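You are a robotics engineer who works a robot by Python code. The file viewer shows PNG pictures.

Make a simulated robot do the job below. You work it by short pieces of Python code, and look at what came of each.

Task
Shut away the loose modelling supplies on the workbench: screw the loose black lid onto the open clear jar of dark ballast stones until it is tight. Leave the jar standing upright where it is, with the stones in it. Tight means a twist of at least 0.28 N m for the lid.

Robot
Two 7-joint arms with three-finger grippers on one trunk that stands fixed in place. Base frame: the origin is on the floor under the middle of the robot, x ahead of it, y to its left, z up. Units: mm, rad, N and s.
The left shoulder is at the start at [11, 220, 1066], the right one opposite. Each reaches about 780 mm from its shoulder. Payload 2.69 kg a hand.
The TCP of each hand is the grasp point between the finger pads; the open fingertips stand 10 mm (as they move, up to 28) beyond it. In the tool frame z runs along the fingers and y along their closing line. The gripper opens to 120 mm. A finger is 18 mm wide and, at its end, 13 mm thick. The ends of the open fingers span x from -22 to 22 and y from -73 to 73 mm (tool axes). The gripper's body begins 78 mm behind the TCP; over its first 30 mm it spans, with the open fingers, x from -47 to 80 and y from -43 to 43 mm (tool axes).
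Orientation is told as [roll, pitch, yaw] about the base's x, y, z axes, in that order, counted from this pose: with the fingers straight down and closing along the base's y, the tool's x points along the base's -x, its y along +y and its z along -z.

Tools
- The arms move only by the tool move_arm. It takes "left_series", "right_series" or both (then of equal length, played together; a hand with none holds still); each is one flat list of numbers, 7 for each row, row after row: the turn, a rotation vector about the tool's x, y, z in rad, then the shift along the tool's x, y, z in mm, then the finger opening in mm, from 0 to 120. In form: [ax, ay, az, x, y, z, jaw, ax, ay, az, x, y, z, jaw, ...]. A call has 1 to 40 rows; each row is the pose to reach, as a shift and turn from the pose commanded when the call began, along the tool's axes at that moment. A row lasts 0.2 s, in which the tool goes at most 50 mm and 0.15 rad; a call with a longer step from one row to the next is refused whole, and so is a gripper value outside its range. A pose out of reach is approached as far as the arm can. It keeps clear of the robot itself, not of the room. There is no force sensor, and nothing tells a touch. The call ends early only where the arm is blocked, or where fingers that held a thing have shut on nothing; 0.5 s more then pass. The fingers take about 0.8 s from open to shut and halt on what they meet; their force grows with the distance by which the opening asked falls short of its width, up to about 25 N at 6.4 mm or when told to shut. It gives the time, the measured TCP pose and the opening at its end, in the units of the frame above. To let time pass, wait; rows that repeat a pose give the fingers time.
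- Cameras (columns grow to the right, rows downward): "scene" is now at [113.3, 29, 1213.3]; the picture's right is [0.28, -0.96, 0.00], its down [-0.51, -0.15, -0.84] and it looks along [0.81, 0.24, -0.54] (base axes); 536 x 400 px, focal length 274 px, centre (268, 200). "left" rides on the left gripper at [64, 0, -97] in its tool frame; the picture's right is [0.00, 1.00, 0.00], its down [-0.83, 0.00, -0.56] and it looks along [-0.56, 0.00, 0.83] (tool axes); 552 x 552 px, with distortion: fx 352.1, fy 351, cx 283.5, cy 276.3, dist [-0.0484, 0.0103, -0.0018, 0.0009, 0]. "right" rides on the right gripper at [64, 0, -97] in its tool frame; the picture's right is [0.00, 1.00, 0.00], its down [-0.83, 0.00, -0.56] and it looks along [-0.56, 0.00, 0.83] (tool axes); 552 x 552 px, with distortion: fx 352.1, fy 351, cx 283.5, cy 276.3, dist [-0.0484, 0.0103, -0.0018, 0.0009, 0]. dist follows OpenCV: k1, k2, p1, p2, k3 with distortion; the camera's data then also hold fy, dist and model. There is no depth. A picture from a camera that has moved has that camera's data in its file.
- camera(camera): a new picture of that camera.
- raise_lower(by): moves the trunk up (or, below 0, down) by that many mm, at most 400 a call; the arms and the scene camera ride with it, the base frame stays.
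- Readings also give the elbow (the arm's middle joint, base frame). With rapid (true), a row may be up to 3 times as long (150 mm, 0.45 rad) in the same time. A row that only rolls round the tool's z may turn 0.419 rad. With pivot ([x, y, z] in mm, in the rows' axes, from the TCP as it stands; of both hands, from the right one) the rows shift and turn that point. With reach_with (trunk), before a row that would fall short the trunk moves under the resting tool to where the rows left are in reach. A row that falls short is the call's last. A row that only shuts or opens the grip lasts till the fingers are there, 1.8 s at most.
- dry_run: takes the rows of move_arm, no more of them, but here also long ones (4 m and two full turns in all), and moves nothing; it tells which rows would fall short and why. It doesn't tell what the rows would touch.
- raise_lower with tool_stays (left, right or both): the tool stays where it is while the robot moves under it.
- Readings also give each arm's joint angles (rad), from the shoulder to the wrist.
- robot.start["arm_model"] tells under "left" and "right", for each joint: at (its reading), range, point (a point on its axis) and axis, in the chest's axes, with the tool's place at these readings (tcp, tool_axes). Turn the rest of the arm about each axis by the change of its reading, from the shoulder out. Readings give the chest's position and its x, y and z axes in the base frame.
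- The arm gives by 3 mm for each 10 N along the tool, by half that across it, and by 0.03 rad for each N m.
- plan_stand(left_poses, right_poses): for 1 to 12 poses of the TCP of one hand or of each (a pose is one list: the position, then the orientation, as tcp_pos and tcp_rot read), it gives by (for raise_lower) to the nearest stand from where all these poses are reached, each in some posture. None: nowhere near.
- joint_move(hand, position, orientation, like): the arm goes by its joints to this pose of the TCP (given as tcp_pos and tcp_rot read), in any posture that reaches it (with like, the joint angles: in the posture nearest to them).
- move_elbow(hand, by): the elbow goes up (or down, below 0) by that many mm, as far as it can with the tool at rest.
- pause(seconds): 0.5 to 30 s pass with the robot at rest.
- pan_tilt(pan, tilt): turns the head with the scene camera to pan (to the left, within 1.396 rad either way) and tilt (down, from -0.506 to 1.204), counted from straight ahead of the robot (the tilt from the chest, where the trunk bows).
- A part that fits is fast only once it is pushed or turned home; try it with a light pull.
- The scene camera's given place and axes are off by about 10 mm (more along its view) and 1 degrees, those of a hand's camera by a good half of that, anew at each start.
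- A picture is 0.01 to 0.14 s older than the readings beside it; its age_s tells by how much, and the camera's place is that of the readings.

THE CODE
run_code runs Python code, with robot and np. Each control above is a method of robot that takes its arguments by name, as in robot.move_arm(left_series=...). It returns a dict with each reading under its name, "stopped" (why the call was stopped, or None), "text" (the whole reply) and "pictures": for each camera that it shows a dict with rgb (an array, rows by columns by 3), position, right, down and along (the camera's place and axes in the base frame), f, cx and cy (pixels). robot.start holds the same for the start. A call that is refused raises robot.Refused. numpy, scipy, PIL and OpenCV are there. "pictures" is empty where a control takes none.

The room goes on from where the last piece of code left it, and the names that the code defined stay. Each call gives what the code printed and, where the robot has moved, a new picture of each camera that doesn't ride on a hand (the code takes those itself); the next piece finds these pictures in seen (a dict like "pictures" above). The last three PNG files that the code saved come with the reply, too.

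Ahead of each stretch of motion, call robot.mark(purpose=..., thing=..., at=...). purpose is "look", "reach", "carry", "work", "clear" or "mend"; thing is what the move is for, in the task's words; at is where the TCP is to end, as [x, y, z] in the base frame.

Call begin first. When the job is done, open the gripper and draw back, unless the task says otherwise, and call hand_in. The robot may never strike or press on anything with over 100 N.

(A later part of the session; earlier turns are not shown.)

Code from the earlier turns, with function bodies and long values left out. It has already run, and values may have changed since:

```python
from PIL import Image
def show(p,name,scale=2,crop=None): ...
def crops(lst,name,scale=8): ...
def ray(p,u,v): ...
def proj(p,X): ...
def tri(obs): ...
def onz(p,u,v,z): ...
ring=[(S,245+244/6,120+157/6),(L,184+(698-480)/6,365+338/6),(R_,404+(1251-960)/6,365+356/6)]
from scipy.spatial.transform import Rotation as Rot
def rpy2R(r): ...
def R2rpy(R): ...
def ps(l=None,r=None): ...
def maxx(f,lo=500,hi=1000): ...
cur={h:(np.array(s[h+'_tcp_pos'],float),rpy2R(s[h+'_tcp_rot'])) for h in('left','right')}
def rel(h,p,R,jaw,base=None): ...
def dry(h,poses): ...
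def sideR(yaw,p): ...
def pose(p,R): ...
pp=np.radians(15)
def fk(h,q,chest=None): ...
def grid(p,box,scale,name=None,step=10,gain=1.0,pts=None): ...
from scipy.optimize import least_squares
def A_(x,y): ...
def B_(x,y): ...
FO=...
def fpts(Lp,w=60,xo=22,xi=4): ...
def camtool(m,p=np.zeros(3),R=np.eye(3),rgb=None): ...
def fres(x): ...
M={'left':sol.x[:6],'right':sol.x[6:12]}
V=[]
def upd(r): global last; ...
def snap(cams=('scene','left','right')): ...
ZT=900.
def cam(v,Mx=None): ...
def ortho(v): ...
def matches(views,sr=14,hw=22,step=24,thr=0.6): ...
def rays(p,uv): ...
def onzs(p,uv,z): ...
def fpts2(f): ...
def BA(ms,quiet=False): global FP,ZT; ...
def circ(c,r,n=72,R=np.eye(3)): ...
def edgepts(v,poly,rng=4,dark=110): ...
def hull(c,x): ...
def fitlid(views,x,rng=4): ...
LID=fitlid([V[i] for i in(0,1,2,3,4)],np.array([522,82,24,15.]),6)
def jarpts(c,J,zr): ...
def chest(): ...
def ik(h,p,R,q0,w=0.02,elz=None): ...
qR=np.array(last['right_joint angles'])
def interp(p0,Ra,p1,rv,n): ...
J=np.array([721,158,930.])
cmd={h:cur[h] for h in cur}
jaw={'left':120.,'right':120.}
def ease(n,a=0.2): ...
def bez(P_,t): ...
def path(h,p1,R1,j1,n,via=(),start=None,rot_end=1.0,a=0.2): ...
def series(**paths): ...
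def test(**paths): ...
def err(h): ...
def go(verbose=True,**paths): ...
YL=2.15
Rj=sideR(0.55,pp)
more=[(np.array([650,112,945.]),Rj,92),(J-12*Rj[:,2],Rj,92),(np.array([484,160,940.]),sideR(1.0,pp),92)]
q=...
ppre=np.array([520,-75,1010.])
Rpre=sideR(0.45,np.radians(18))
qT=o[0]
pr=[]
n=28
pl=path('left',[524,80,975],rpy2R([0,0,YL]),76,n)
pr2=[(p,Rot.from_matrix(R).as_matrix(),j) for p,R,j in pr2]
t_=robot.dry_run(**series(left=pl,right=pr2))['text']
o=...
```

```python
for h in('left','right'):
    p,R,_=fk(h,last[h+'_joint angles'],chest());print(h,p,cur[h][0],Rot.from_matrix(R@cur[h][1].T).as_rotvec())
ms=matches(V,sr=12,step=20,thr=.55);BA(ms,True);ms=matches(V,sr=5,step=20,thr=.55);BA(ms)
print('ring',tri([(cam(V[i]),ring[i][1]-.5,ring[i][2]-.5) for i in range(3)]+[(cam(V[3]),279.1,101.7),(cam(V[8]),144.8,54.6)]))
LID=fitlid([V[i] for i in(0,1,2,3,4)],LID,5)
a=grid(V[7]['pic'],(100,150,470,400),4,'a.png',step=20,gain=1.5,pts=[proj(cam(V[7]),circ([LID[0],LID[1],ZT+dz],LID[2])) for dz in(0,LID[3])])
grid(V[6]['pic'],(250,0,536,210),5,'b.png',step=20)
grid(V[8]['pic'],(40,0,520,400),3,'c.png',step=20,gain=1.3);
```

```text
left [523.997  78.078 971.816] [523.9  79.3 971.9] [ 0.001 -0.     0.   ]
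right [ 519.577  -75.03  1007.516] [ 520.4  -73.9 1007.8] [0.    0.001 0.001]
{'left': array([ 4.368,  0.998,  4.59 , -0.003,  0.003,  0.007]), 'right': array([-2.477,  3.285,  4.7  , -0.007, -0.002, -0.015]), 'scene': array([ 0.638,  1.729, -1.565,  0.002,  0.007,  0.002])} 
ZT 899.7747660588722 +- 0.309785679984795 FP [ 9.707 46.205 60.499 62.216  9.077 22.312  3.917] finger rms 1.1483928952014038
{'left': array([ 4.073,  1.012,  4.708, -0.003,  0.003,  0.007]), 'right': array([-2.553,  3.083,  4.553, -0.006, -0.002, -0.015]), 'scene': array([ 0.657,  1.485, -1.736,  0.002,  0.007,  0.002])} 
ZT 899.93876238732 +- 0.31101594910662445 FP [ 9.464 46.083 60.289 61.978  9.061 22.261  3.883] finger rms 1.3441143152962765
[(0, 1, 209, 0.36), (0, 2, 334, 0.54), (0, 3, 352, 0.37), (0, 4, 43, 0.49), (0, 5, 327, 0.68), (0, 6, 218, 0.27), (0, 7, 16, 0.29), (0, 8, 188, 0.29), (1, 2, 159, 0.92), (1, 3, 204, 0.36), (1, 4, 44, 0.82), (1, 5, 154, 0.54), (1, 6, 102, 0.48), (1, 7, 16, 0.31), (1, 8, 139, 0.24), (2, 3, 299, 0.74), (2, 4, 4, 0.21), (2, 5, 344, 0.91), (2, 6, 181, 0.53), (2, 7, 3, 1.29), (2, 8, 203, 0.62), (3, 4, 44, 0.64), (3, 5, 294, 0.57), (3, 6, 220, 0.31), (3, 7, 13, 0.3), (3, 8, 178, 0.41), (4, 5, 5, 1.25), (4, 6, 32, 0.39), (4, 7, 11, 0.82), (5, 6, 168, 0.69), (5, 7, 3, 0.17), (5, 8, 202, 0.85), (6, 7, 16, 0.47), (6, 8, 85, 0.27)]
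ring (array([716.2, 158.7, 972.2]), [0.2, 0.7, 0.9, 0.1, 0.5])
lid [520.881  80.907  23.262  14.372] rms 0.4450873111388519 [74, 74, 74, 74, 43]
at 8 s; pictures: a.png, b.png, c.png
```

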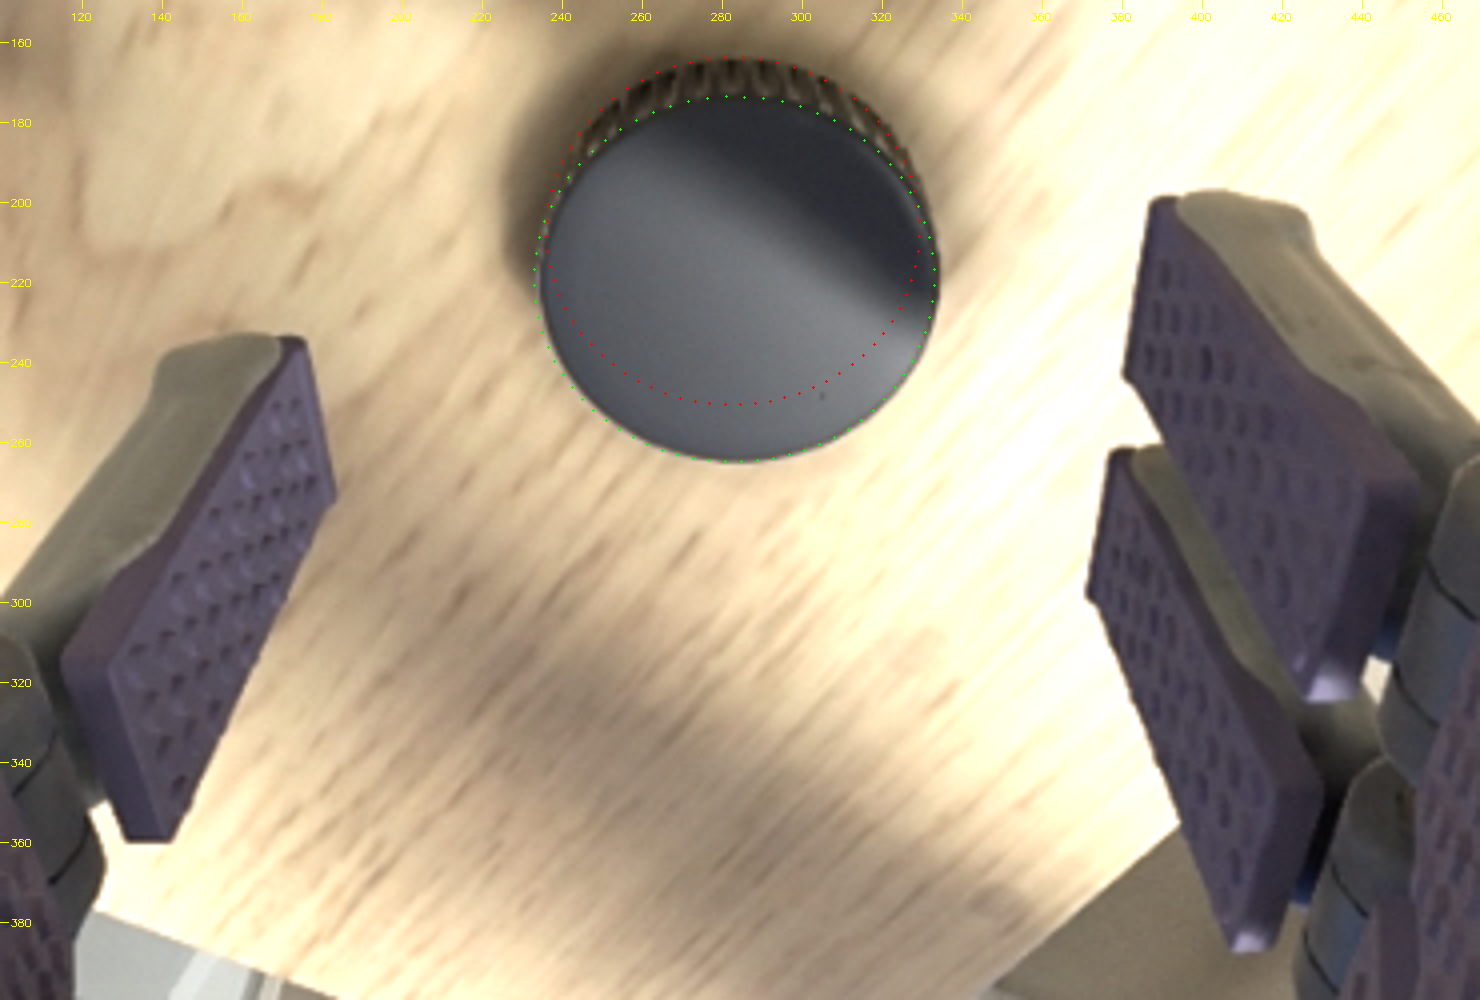

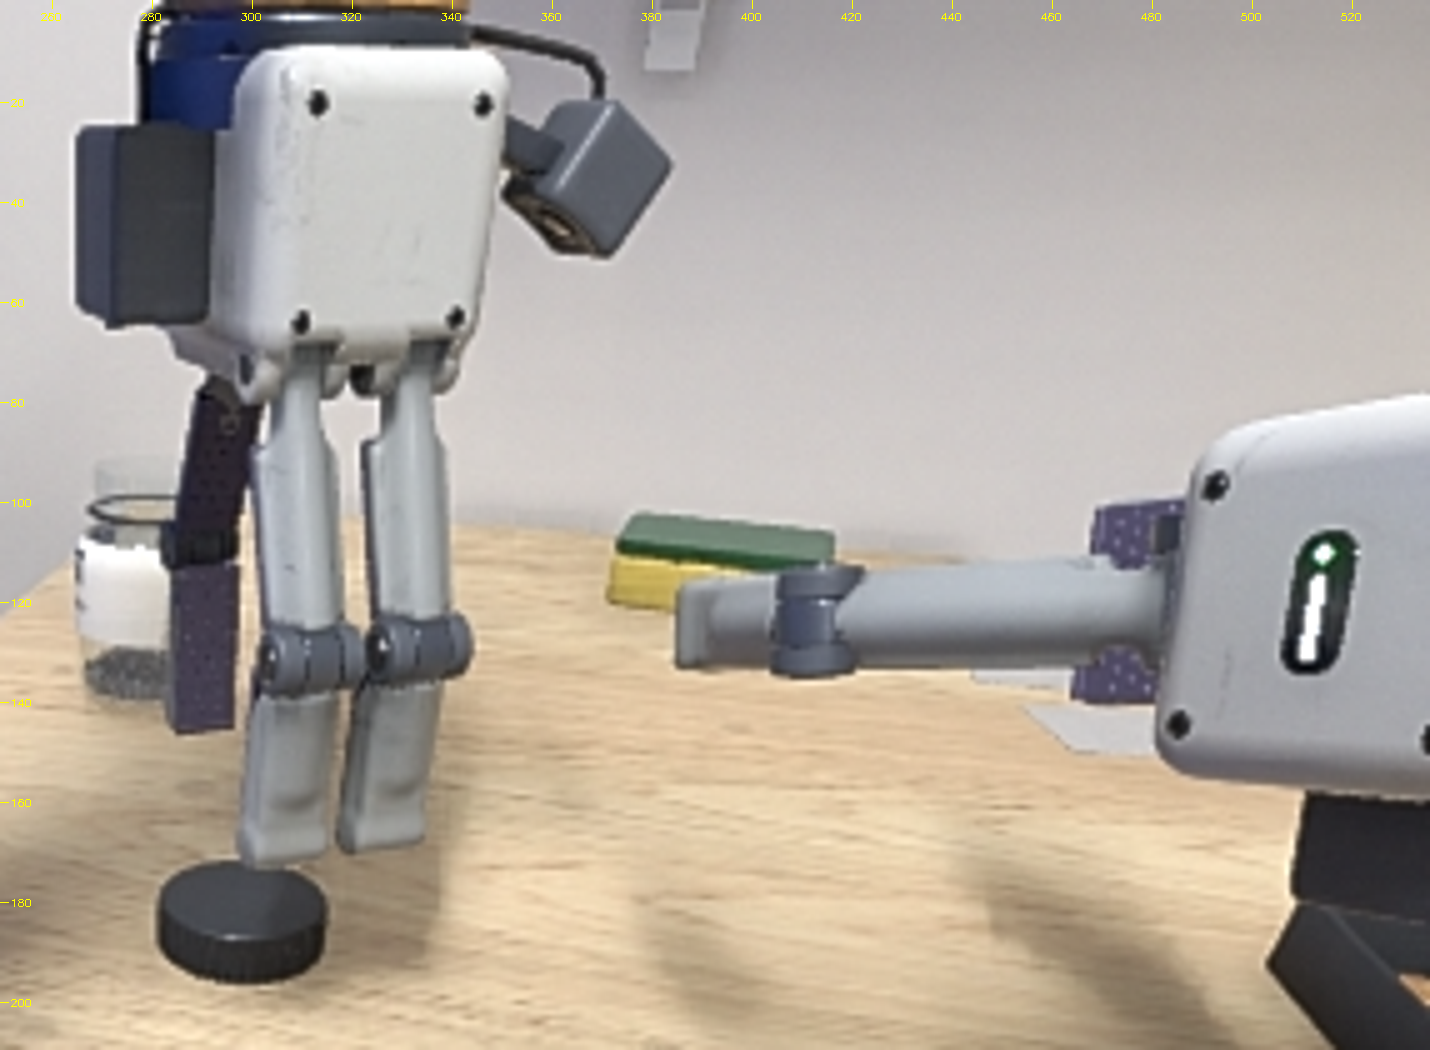

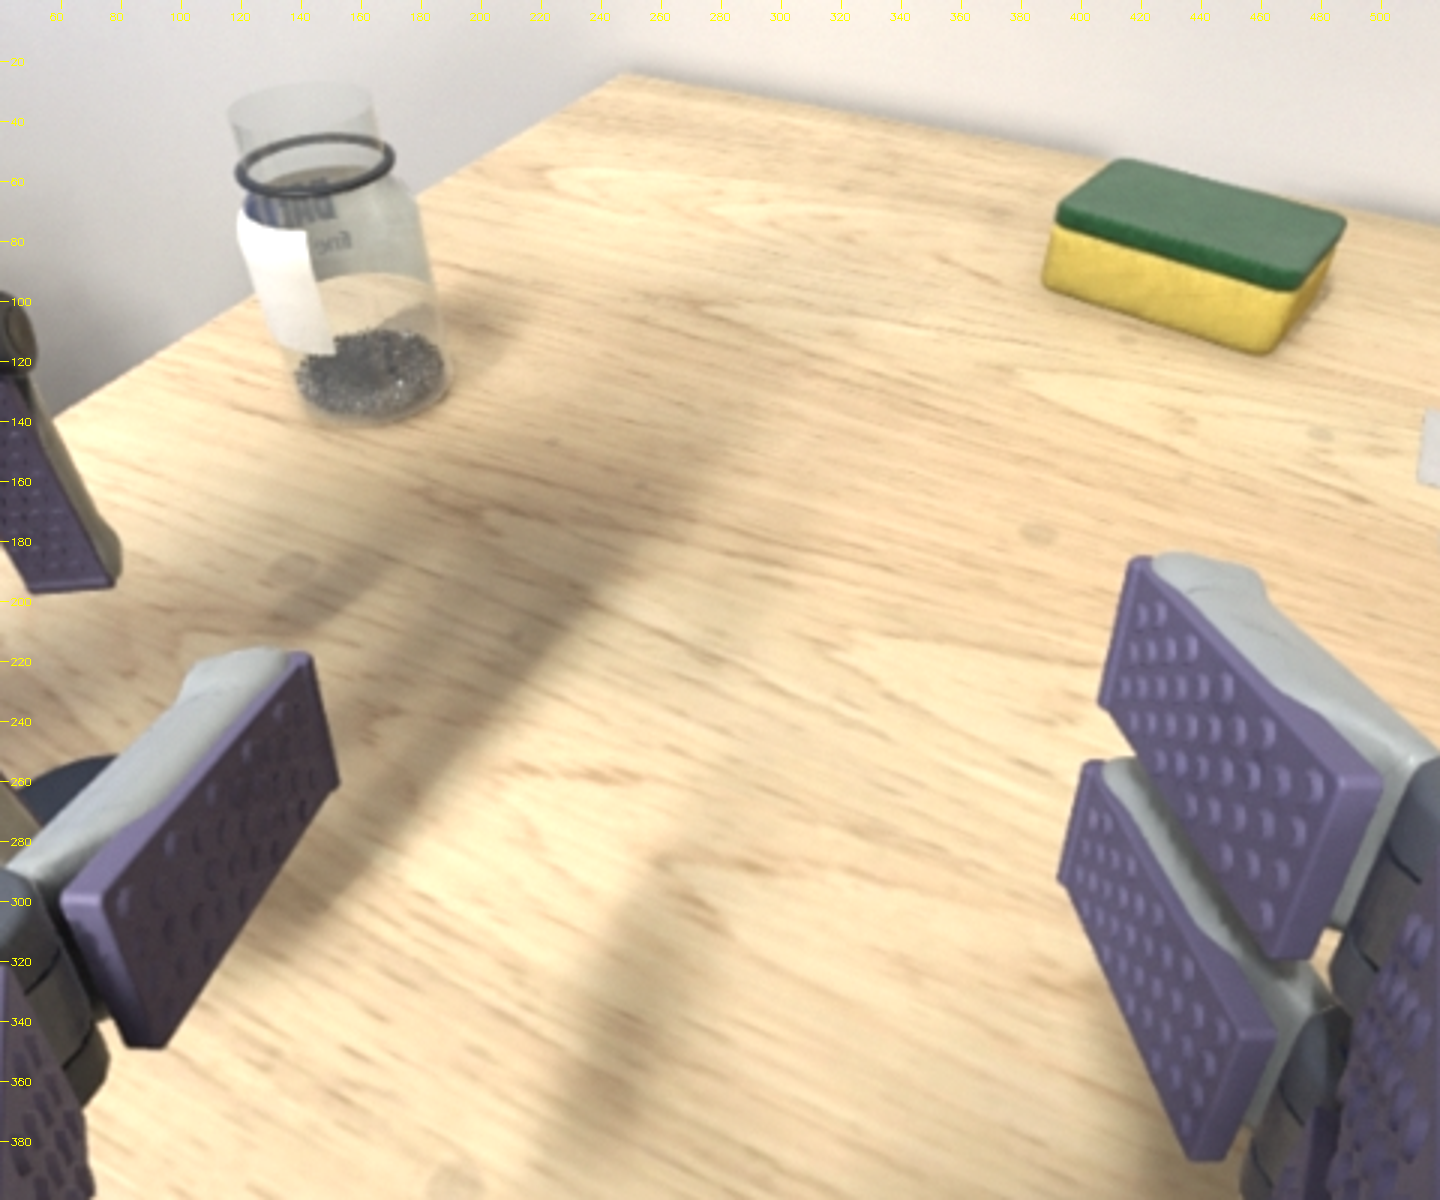

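```python
def tipfit(h,obs):
    c=camtool(M[h])
    f=lambda x:(proj(c,fpts2([x[0],46,x[1],x[1],9,22.2,3.9])[[0,1,4,5,6,7]])-np.array(obs)).ravel()
    so=least_squares(f,[20,40]);return so.x,np.std(so.fun)
a_=lambda x,y:(100+x/4-.5,150+y/4-.5);c_=lambda x,y:(40+x/3-.5,y/3-.5);b_=lambda x,y:(250+x/5-.5,y/5-.5)
print(75.4,tipfit('left',[a_(305,336),a_(338,498),a_(1149,197),a_(1123,380),a_(1109,448),a_(1085,597)]))
print(92.3,tipfit('right',[c_(312,651),c_(342,785),c_(1130,556),c_(1097,707),c_(1083,760),c_(1056,881)]))
for h in('left','right'): print(120,tipfit(h,[FO[h][k] for k in(0,1,4,5,6,7)]))
for o in ([(cam(V[7]),*a_(305,336)),(cam(V[6]),*b_(235,730)),(cam(V[8]),*c_(114,589))],[(cam(V[7]),*a_(338,498)),(cam(V[6]),*b_(176,735)),(cam(V[8]),*c_(29,594))]):
    X,e=tri(o);print(X,e,cur['left'][1].T@(X-cur['left'][0]))
```

```text
75.4 (array([24.011, 37.929]), np.float64(0.4536461414737733))
92.3 (array([20.076, 46.261]), np.float64(0.5718363991557165))
120 (array([ 9.619, 60.171]), np.float64(0.38518220530875846))
120 (array([ 9.253, 60.484]), np.float64(0.6859505236838457))
[561.2  92.7 947.8] [0.4, 0.3, 0.6] [  9.173 -38.665  23.927]
[551.3 107.9 948.1] [0.7, 0.4, 0.7] [ -8.967 -38.662  23.664]
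at 8 s; pictures: none, as the robot has not moved
```

```python
for h in cur: cmd[h]=(cur[h][0].copy(),cmd[h][1])
RL=rpy2R([0,0,YL]);pg=np.array([520.6,80.7,930.3])
robot.mark(purpose='reach',thing='black lid',at=list(pg))
pl=path('left',pg,RL,62,5,via=[[520.6,80.7,950]],a=.4)+[(pg,RL,36)]
go(left=pl)
o=snap(('scene','left'))
c=cam(o['left']);grid(o['left']['pic'],(130,150,440,400),4,'a.png',step=20,gain=1.6,pts=[proj(c,circ([cur['left'][0][0],cur['left'][0][1],ZT+dz],23.2)) for dz in(0,14.7)])
grid(o['scene']['pic'],(240,110,360,220),7,'b.png',step=20);
```

```text
t: 10.1
left_tcp_pos: [521.1, 81.0, 931.1]
left_tcp_rot: [0.002, -0.004, 2.148]
left_width: 46.4
left_joint angles: [2.81, 0.024, 0.719, 0.948, -0.518, -1.531, 2.697]
left_elbow: [283.6, 209.4, 1137.7]
right_tcp_pos: [520.4, -74.0, 1007.8]
right_tcp_rot: [-0.004, 1.26, -2.699]
right_width: 92.3
right_joint angles: [2.95, 0.759, 1.021, 2.199, 0.784, 0.723, 1.573]
right_elbow: [208.6, -403.4, 1125.5]
left joints allow a turn about the tool's z of: [5.934, -0.698]
trunk travel left (down, up): [-328.0, 110.0]
chest position: [37.9, -0.6, 965.1]
chest axes: [[0.8814, 0.0, -0.4725], [0.0, 1.0, 0.0], [0.4725, 0.0, 0.8814]]
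head pan, tilt: [0.288, 0.567]
stopped None errL [0.5 0.3 0.8] [ 0.002  0.004 -0.002] errR [ 0.  -0.1  0. ] [ 0.003 -0.003 -0.004]
at 10 s; pictures: scene, a.png, b.png
```

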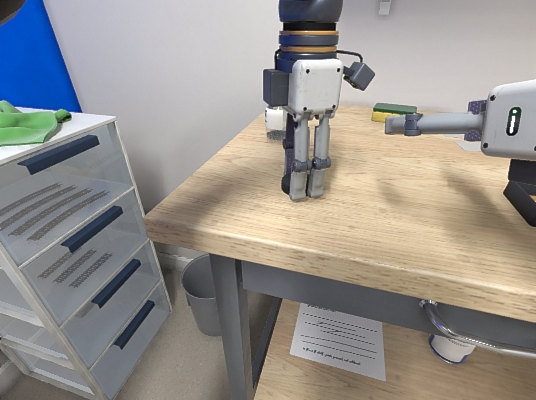

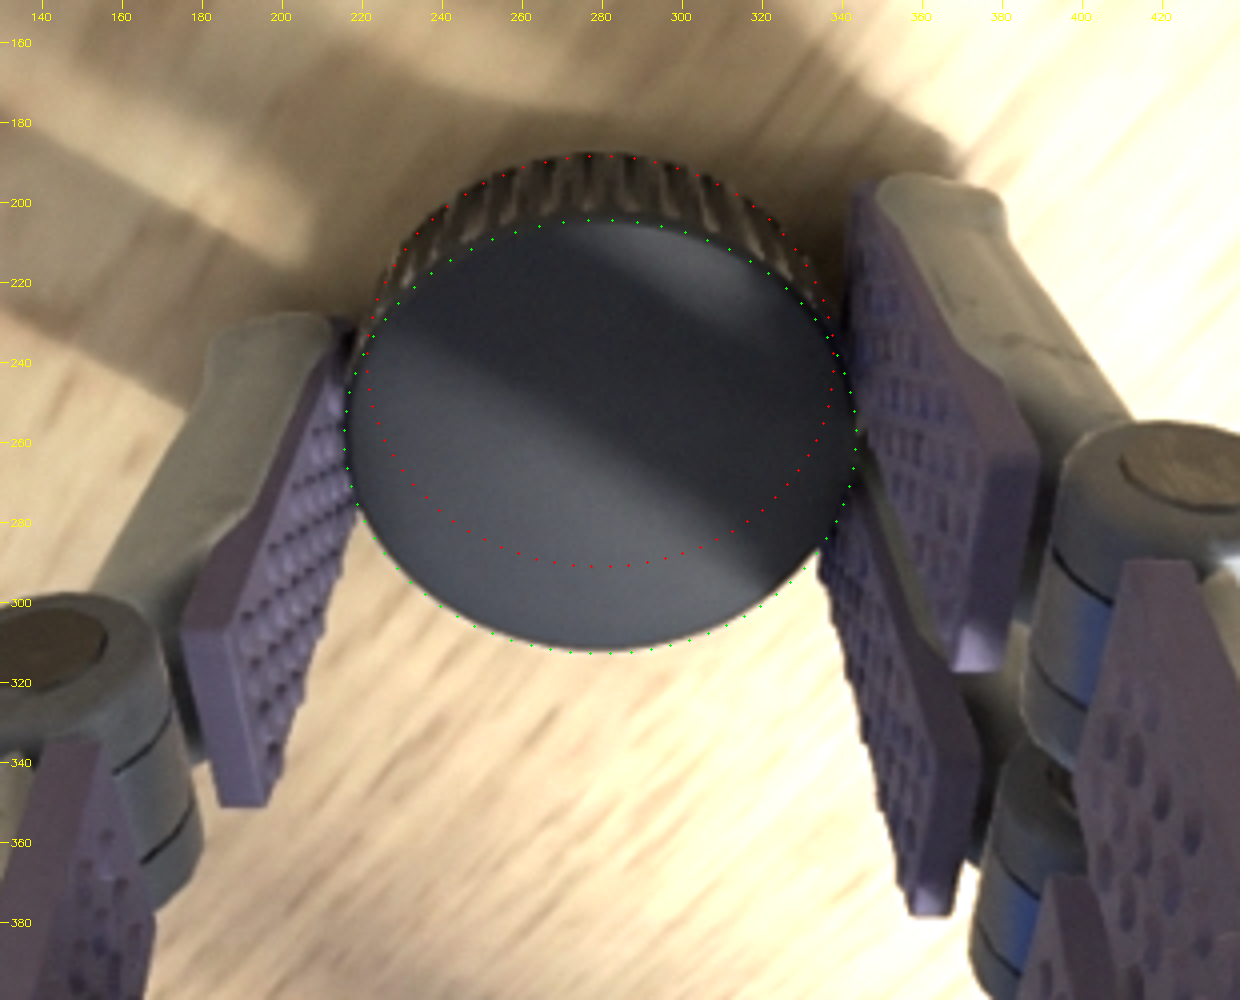

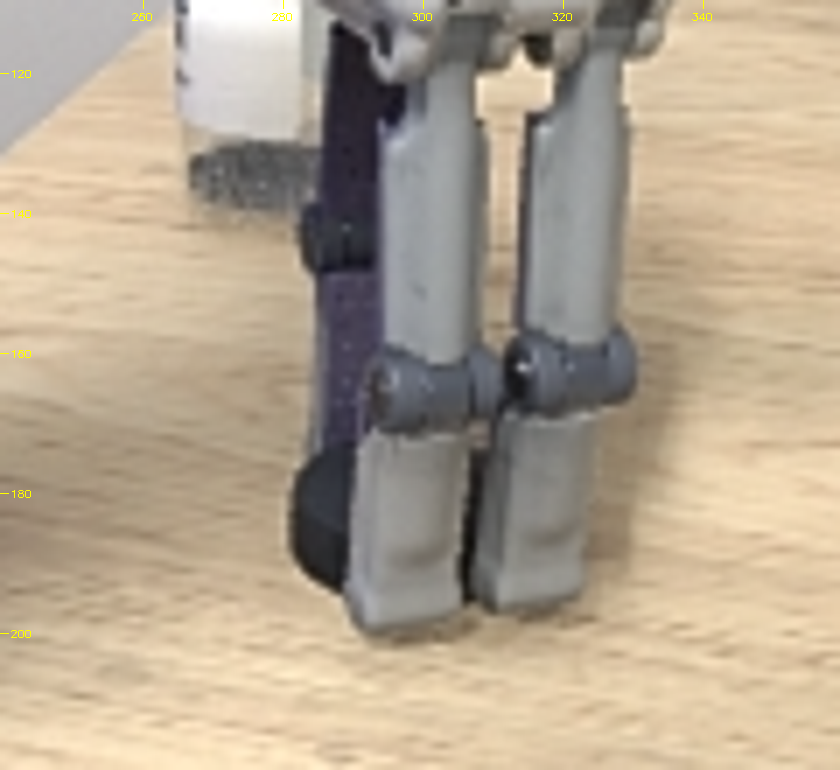

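```python
LIDB=cur['left'][0][2]-ZT   # lid's underside below TCP
J0=np.array([716.2,158.7,934.]);Rj=sideR(0.52,pp);pJ=J0-10*Rj[:,2]
W=np.array([490,175.]);RW=sideR(0.9,pp);pW=np.r_[W,934.]-10*RW[:,2]
ph=np.r_[W,1045.]
pl=path('left',ph,RL,36,7,via=[pg+[0,0,60]],a=.35);pl+= [pl[-1]]*8
pr=path('right',pJ,Rj,88,15,via=[pJ-130*Rj[:,2],pJ-70*Rj[:,2]],a=.35,rot_end=.7)
for a,b in zip(pl,pr): print(a[0].round(),b[0].round(),(Rj.T@(b[0]-pJ)).round(),round(np.linalg.norm((a[0]-b[0])[:2])))
carry=path('right',pW,RW,45,14,via=[pJ+[0,0,22],pW+[0,0,22]],start=(pJ,Rj,45))
back=path('right',pJ,Rj,45,10,via=[pW+[0,0,22],pJ+[0,0,22]],start=(pW,RW,45))
test(left=pl+[pl[-1]]*24,right=pr+carry+back)
q=np.array(last['right_joint angles'])
for p,R,j in (pr+carry)[::2]:
    o=ik('right',p,R,q);q=o[0];print('R',p.round(),*o)
```

```text
[520.  81. 938.] [ 525.  -63. 1005.] [  -2.   98. -275.] 144
[519.  85. 956.] [ 534.  -45. 1001.] [  -2.   87. -258.] 131
[516.  96. 978.] [547. -22. 996.] [  -2.   72. -235.] 122
[ 510.  114. 1000.] [562.   6. 989.] [  -1.   56. -207.] 120
[ 502.  139. 1021.] [580.  35. 981.] [  -1.   39. -176.] 130
[ 494.  163. 1038.] [597.  60. 974.] [  -1.   27. -148.] 146
[ 490.  175. 1045.] [614.  80. 968.] [  -0.   17. -122.] 156
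[ 490.  175. 1045.] [629.  98. 962.] [ -0.  10. -99.] 159
[ 490.  175. 1045.] [645. 112. 957.] [ -0.   5. -78.] 167
[ 490.  175. 1045.] [660. 124. 952.] [ -0.   2. -58.] 178
[ 490.  175. 1045.] [675. 134. 947.] [ -0.   1. -39.] 190
[ 490.  175. 1045.] [688. 142. 943.] [ -0.   0. -24.] 200
[ 490.  175. 1045.] [697. 148. 940.] [ -0.   0. -13.] 209
[ 490.  175. 1045.] [704. 152. 938.] [-0.  0. -5.] 215
[ 490.  175. 1045.] [708. 154. 937.] [0. 0. 0.] 219
every row is in reach
R [ 525.  -63. 1005.] [2.92  0.716 1.035 2.171 0.763 0.727 1.596] 0.0 [ 221. -393. 1124.] [ 337. -155. 1073.]
R [547. -22. 996.] [2.82  0.567 1.083 2.057 0.698 0.752 1.67 ] 0.0 [ 253. -356. 1124.] [ 359. -115. 1062.]
R [580.  35. 981.] [2.7   0.368 1.119 1.846 0.642 0.74  1.712] 0.0 [ 289. -302. 1113.] [ 393.  -62. 1045.]
R [614.  80. 968.] [2.602 0.206 1.127 1.613 0.617 0.678 1.704] 0.0 [ 311. -255. 1094.] [ 427.  -20. 1029.]
R [645. 112. 957.] [2.521 0.078 1.117 1.381 0.617 0.582 1.669] 0.0 [ 323. -218. 1074.] [ 460.    8. 1015.]
R [675. 134. 947.] [ 2.454 -0.049  1.083  1.127  0.683  0.467  1.598] 0.0 [ 328. -182. 1054.] [ 491.   29. 1004.]
R [697. 148. 940.] [ 2.405 -0.158  1.028  0.901  0.825  0.364  1.482] 0.0 [ 328. -151. 1037.] [513.  42. 997.]
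R [708. 154. 937.] [ 2.373 -0.222  0.989  0.764  0.967  0.308  1.362] 0.0 [ 326. -134. 1026.] [523.  48. 994.]
R [703. 154. 942.] [ 2.393 -0.197  0.992  0.805  0.971  0.283  1.353] 0.0 [ 326. -141. 1032.] [522.  43. 999.]
R [673. 156. 949.] [ 2.424 -0.074  1.111  1.047  0.767  0.355  1.454] 0.0 [ 330. -174. 1046.] [ 499.   33. 1006.]
R [624. 159. 953.] [2.446 0.048 1.209 1.337 0.611 0.475 1.54 ] 0.0 [ 330. -208. 1056.] [ 458.   25. 1010.]
R [568. 162. 953.] [2.462 0.135 1.269 1.593 0.523 0.589 1.604] 0.0 [ 328. -233. 1061.] [ 411.   19. 1010.]
R [519. 165. 949.] [2.466 0.188 1.306 1.786 0.466 0.671 1.646] 0.0 [ 326. -248. 1063.] [ 372.   12. 1006.]
R [489. 167. 942.] [2.451 0.22  1.323 1.891 0.42  0.688 1.662] 0.0 [ 327. -258. 1059.] [351.   5. 999.]
R [484. 167. 937.] [2.434 0.234 1.321 1.902 0.396 0.659 1.657] 0.0 [ 328. -262. 1054.] [352.   1. 994.]
at 10 s; pictures: scene
```

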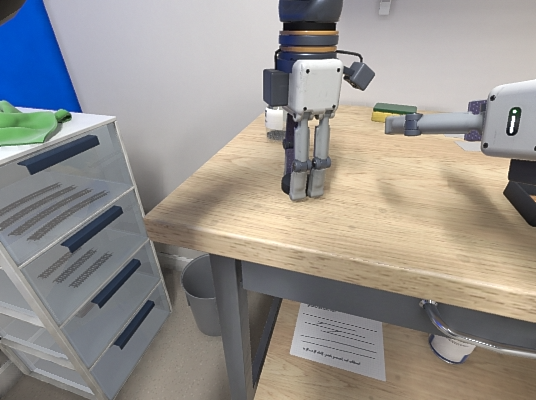

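```python
robot.mark(purpose='reach',thing='clear jar of ballast stones',at=list(pJ))
go(left=pl+[pl[-1]]*2,right=[(*cmd['right'],92)]*2+pr)
o=snap()
c=cam(o['right']);grid(o['right']['pic'],(0,0,552,552),2,'a.png',step=40,gain=1.2,pts=[proj(c,circ([J0[0],J0[1],z],r)) for z,r in((ZT+2,27.5),(972.2,23),(988,20.5))])
show(o['left']['pic'],'b.png',1.5)
```

```text
t: 13.9
left_tcp_pos: [490.3, 175.7, 1044.3]
left_tcp_rot: [0.002, -0.004, 2.148]
left_width: 46.4
left_joint angles: [2.955, 0.201, 0.791, 0.822, -0.614, -1.855, 2.55]
left_elbow: [254.6, 257.8, 1170.0]
right_tcp_pos: [706.8, 151.9, 935.9]
right_tcp_rot: [-0.007, 1.306, -2.635]
right_width: 88.7
right_joint angles: [2.323, -0.178, 1.141, 0.789, 0.904, 0.374, 1.264]
right_elbow: [332.6, -143.4, 1016.0]
left joints allow a turn about the tool's z of: [5.585, -0.349]
right joints allow a turn about the tool's z of: [2.618, -1.571]
trunk travel left (down, up): [-328.0, 110.0]
chest position: [37.4, 0.5, 965.1]
chest axes: [[0.8815, 0.0, -0.4721], [0.0, 1.0, 0.0], [0.4721, 0.0, 0.8815]]
head pan, tilt: [0.288, 0.567]
stopped None errL [ 0.3  0.7 -0.7] [ 0.002  0.004 -0.002] errR [-1.  -2.  -0.7] [ 0.     0.004 -0.007]
at 14 s; pictures: scene, a.png, b.png
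```

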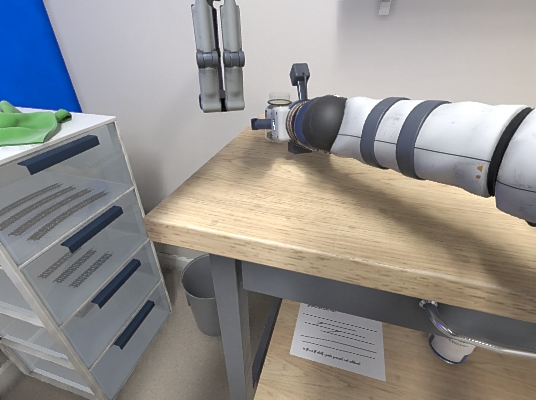

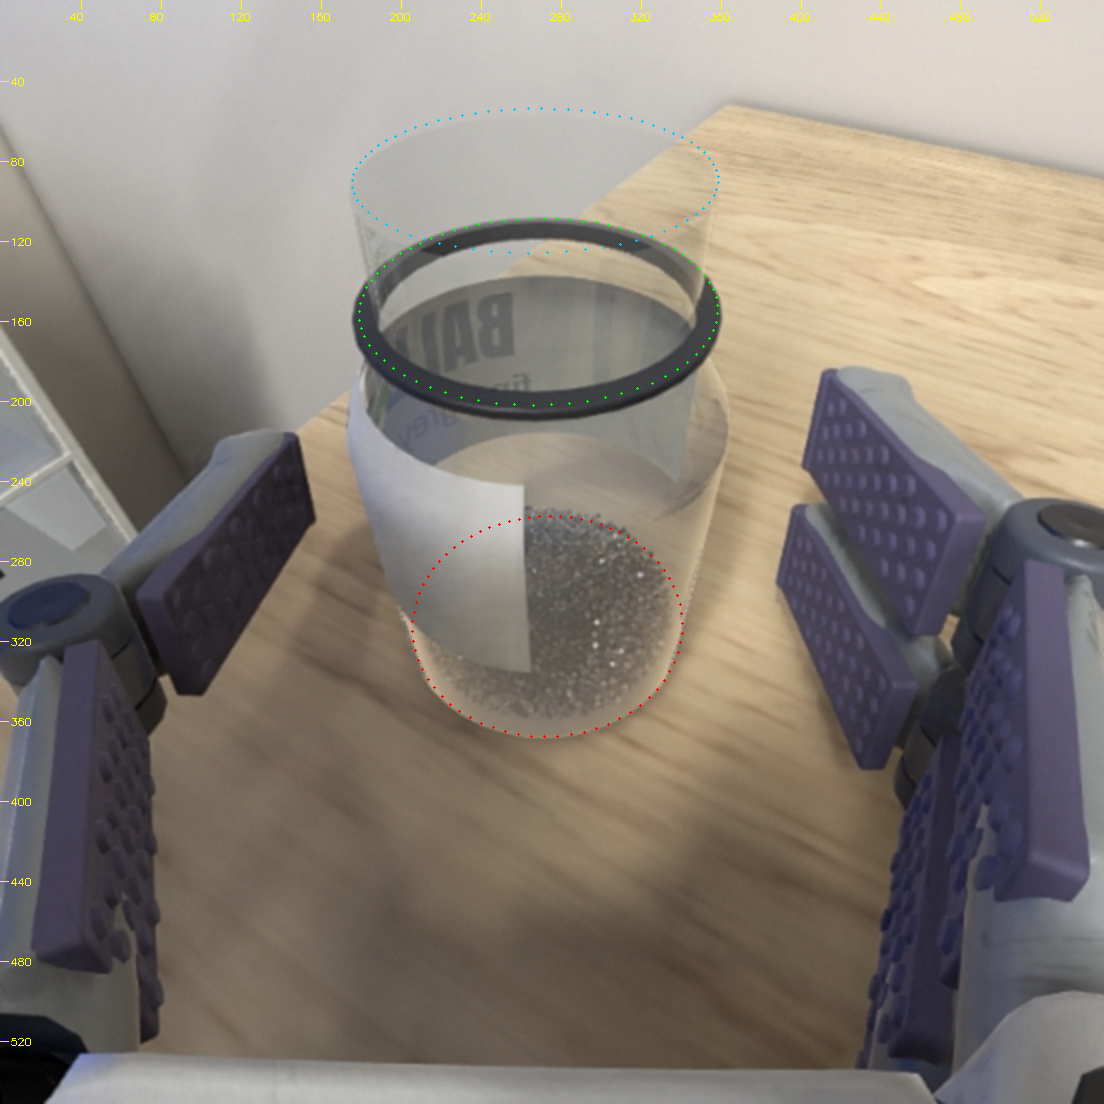

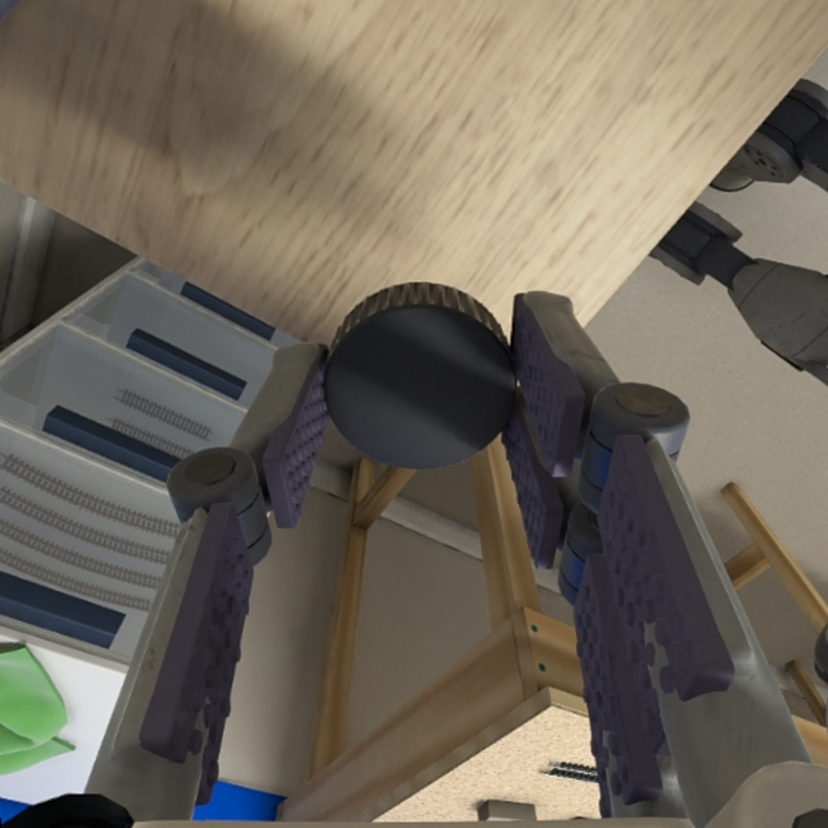

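```python
vJ0=o['right']
pJ=pJ+[0,1.2,0]
go(right=[(pJ,Rj,68),(pJ,Rj,45)])
o=snap(('right',));vJ1=o['right']
Image.fromarray(np.hstack([grid(v['pic'],(110,30,430,400),3,step=40,gain=1.2,pts=[proj(cam(v),circ([J0[0],J0[1],z],r)) for z,r in((ZT+2,27.5),(972.2,23),(988,20.5))]) for v in(vJ0,vJ1)])).save('a.png')
```

```text
t: 14.9
left_tcp_pos: [490.3, 175.7, 1044.3]
left_tcp_rot: [0.002, -0.004, 2.148]
left_width: 46.4
left_joint angles: [2.955, 0.201, 0.791, 0.822, -0.614, -1.855, 2.55]
left_elbow: [254.6, 257.8, 1170.0]
right_tcp_pos: [707.1, 153.1, 936.0]
right_tcp_rot: [-0.005, 1.305, -2.633]
right_width: 55.3
right_joint angles: [2.321, -0.187, 1.138, 0.777, 0.913, 0.37, 1.255]
right_elbow: [333.7, -141.5, 1017.5]
right joints allow a turn about the tool's z of: [2.618, -1.571]
trunk travel left (down, up): [-328.0, 110.0]
chest position: [37.4, 0.5, 965.1]
chest axes: [[0.8815, 0.0, -0.4721], [0.0, 1.0, 0.0], [0.4721, 0.0, 0.8815]]
head pan, tilt: [0.288, 0.567]
stopped None errL [ 0.3  0.7 -0.7] [ 0.002  0.004 -0.002] errR [-0.7 -2.  -0.6] [-0.001  0.004 -0.007]
at 15 s; pictures: scene, a.png
```

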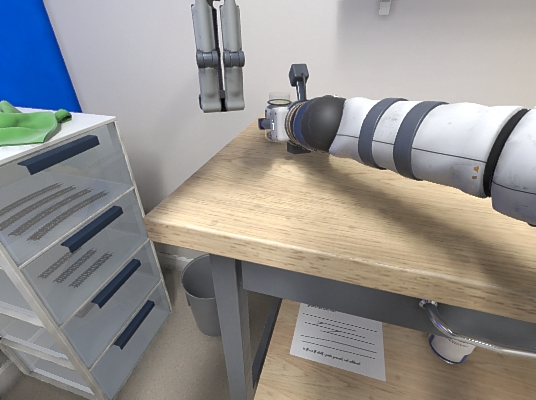

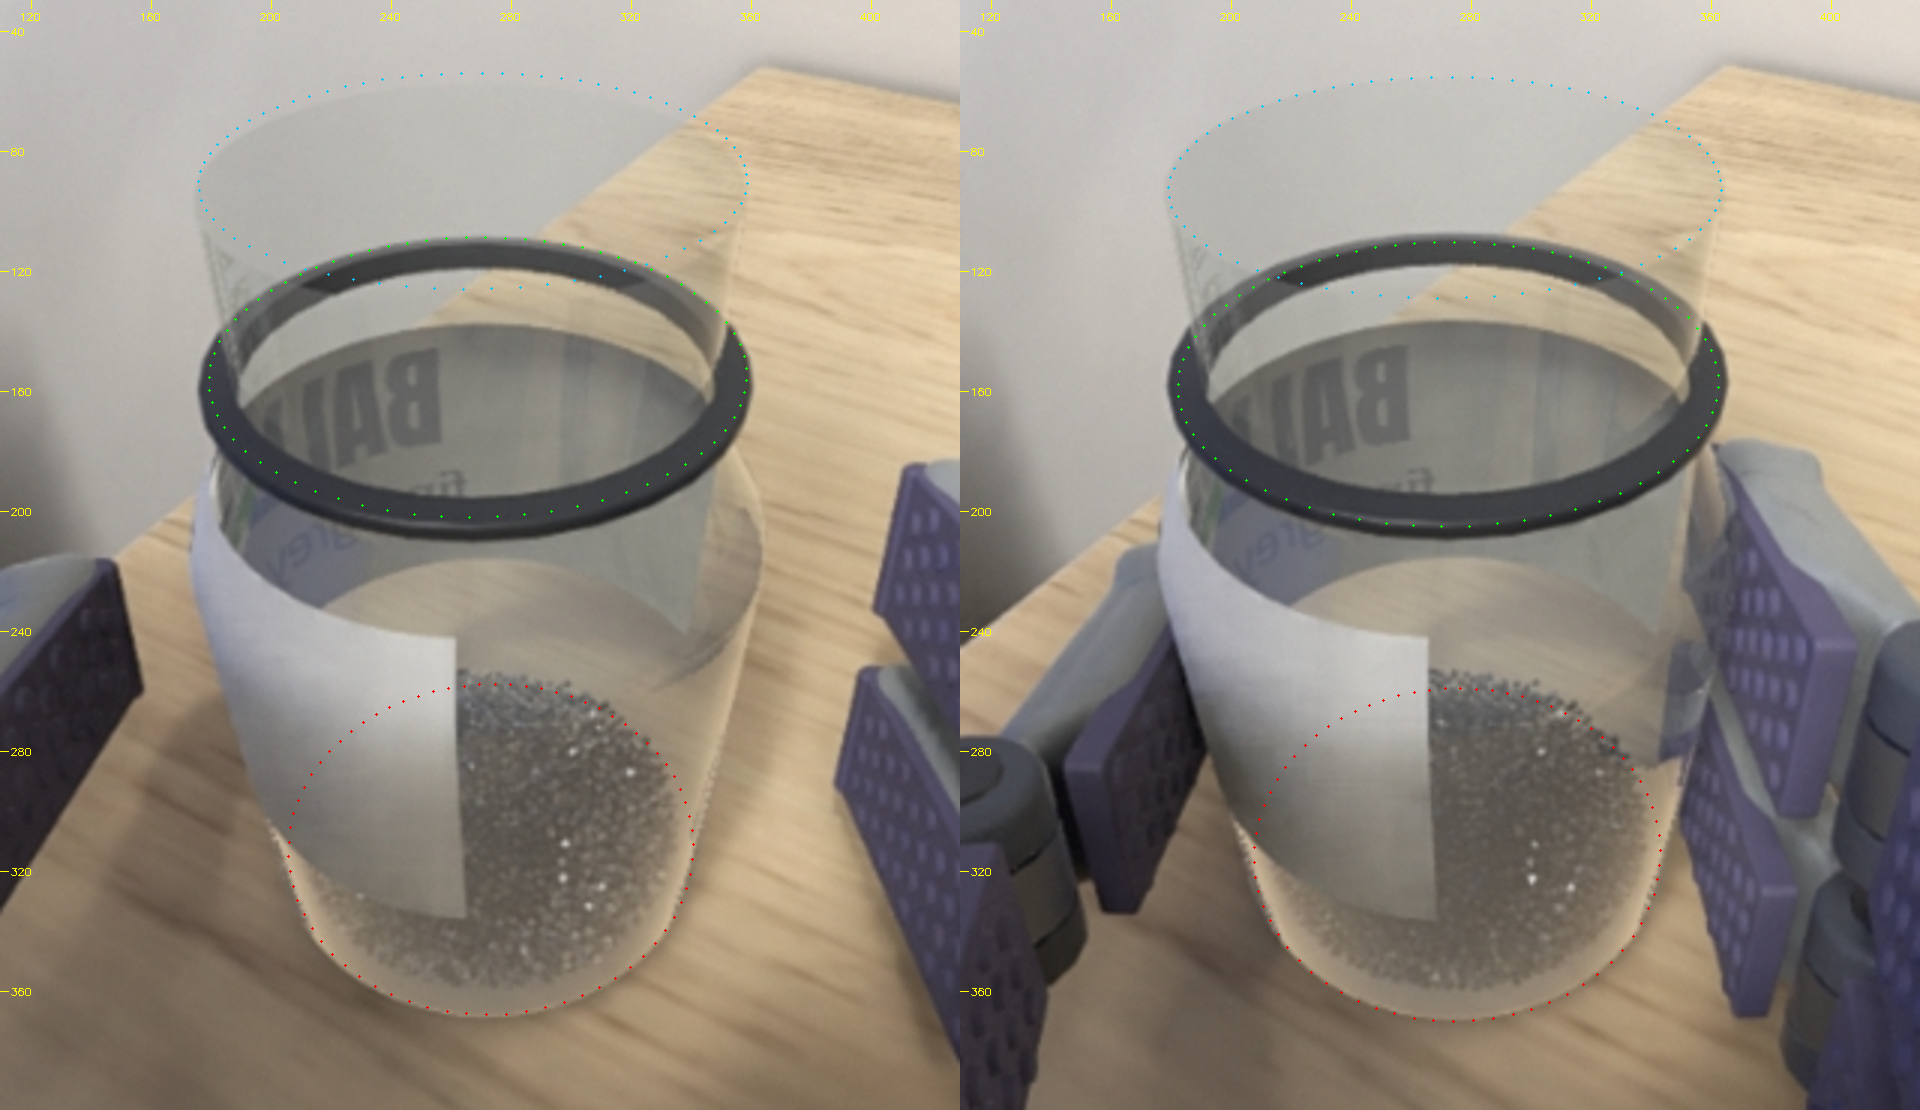

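```python
HOME=(cmd['right'][0].copy(),cmd['right'][1].copy());HOMEm=cur['right']
jt=cur['right'][1].T@(np.array([716.2,158.7,ZT])-cur['right'][0]);jax=cur['right'][1].T@[0,0,1]
pW=np.r_[W,ZT]-RW@jt;pW[2]=936.0
carry=path('right',pW,RW,45,14,via=[pJ+[0,0,17],pW+[0,0,13]],a=.3)
robot.mark(purpose='carry',thing='clear jar of ballast stones',at=list(pW))
go(right=carry)
o=snap()
print('jar base',cur['right'][0]+cur['right'][1]@jt,'axis',cur['right'][1]@jax)
JW=cur['right'][0]+cur['right'][1]@jt
def ov(v,J): 
    c=cam(v);pL,RLm=v['poses']['left']
    return [proj(c,circ([J[0],J[1],z],r)) for z,r in((ZT+2,27.5),(972.2,23),(988,20.5))]+[proj(c,circ(pL+RLm[:,2]*d,23.2,R=RLm)) for d in(LIDB,LIDB-14.7)]
grid(o['right']['pic'],(60,0,480,420),3,'a.png',step=40,gain=1.2,pts=ov(o['right'],JW))
grid(o['left']['pic'],(130,80,440,400),4,'b.png',step=40,gain=1.4,pts=ov(o['left'],JW))
grid(o['scene']['pic'],(160,60,340,210),7,'c.png',step=40,pts=ov(o['scene'],JW));
```

```text
t: 18.0
left_tcp_pos: [490.3, 175.7, 1044.3]
left_tcp_rot: [0.002, -0.004, 2.148]
left_width: 46.4
left_joint angles: [2.957, 0.201, 0.791, 0.82, -0.614, -1.857, 2.548]
left_elbow: [250.3, 259.3, 1167.6]
right_tcp_pos: [483.4, 165.5, 936.8]
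right_tcp_rot: [-0.025, 1.312, -2.267]
right_width: 55.3
right_joint angles: [2.386, 0.255, 1.37, 1.911, 0.417, 0.677, 1.59]
right_elbow: [328.8, -268.8, 1040.0]
right joints allow a turn about the tool's z of: [2.967, -5.76]
trunk travel left (down, up): [-328.0, 110.0]
chest position: [37.5, 0.5, 964.8]
chest axes: [[0.8813, 0.0, -0.4726], [0.0, 1.0, 0.0], [0.4726, 0.0, 0.8813]]
head pan, tilt: [0.288, 0.567]
stopped None errL [ 0.3  0.7 -0.7] [ 0.002  0.004 -0.002] errR [-0.2 -0.8  0.8] [ 0.006  0.003 -0.001]
jar base [489.743 174.423 900.818] axis [-0.    -0.009  1.   ]
at 18 s; pictures: scene, a.png, b.png, c.png
```

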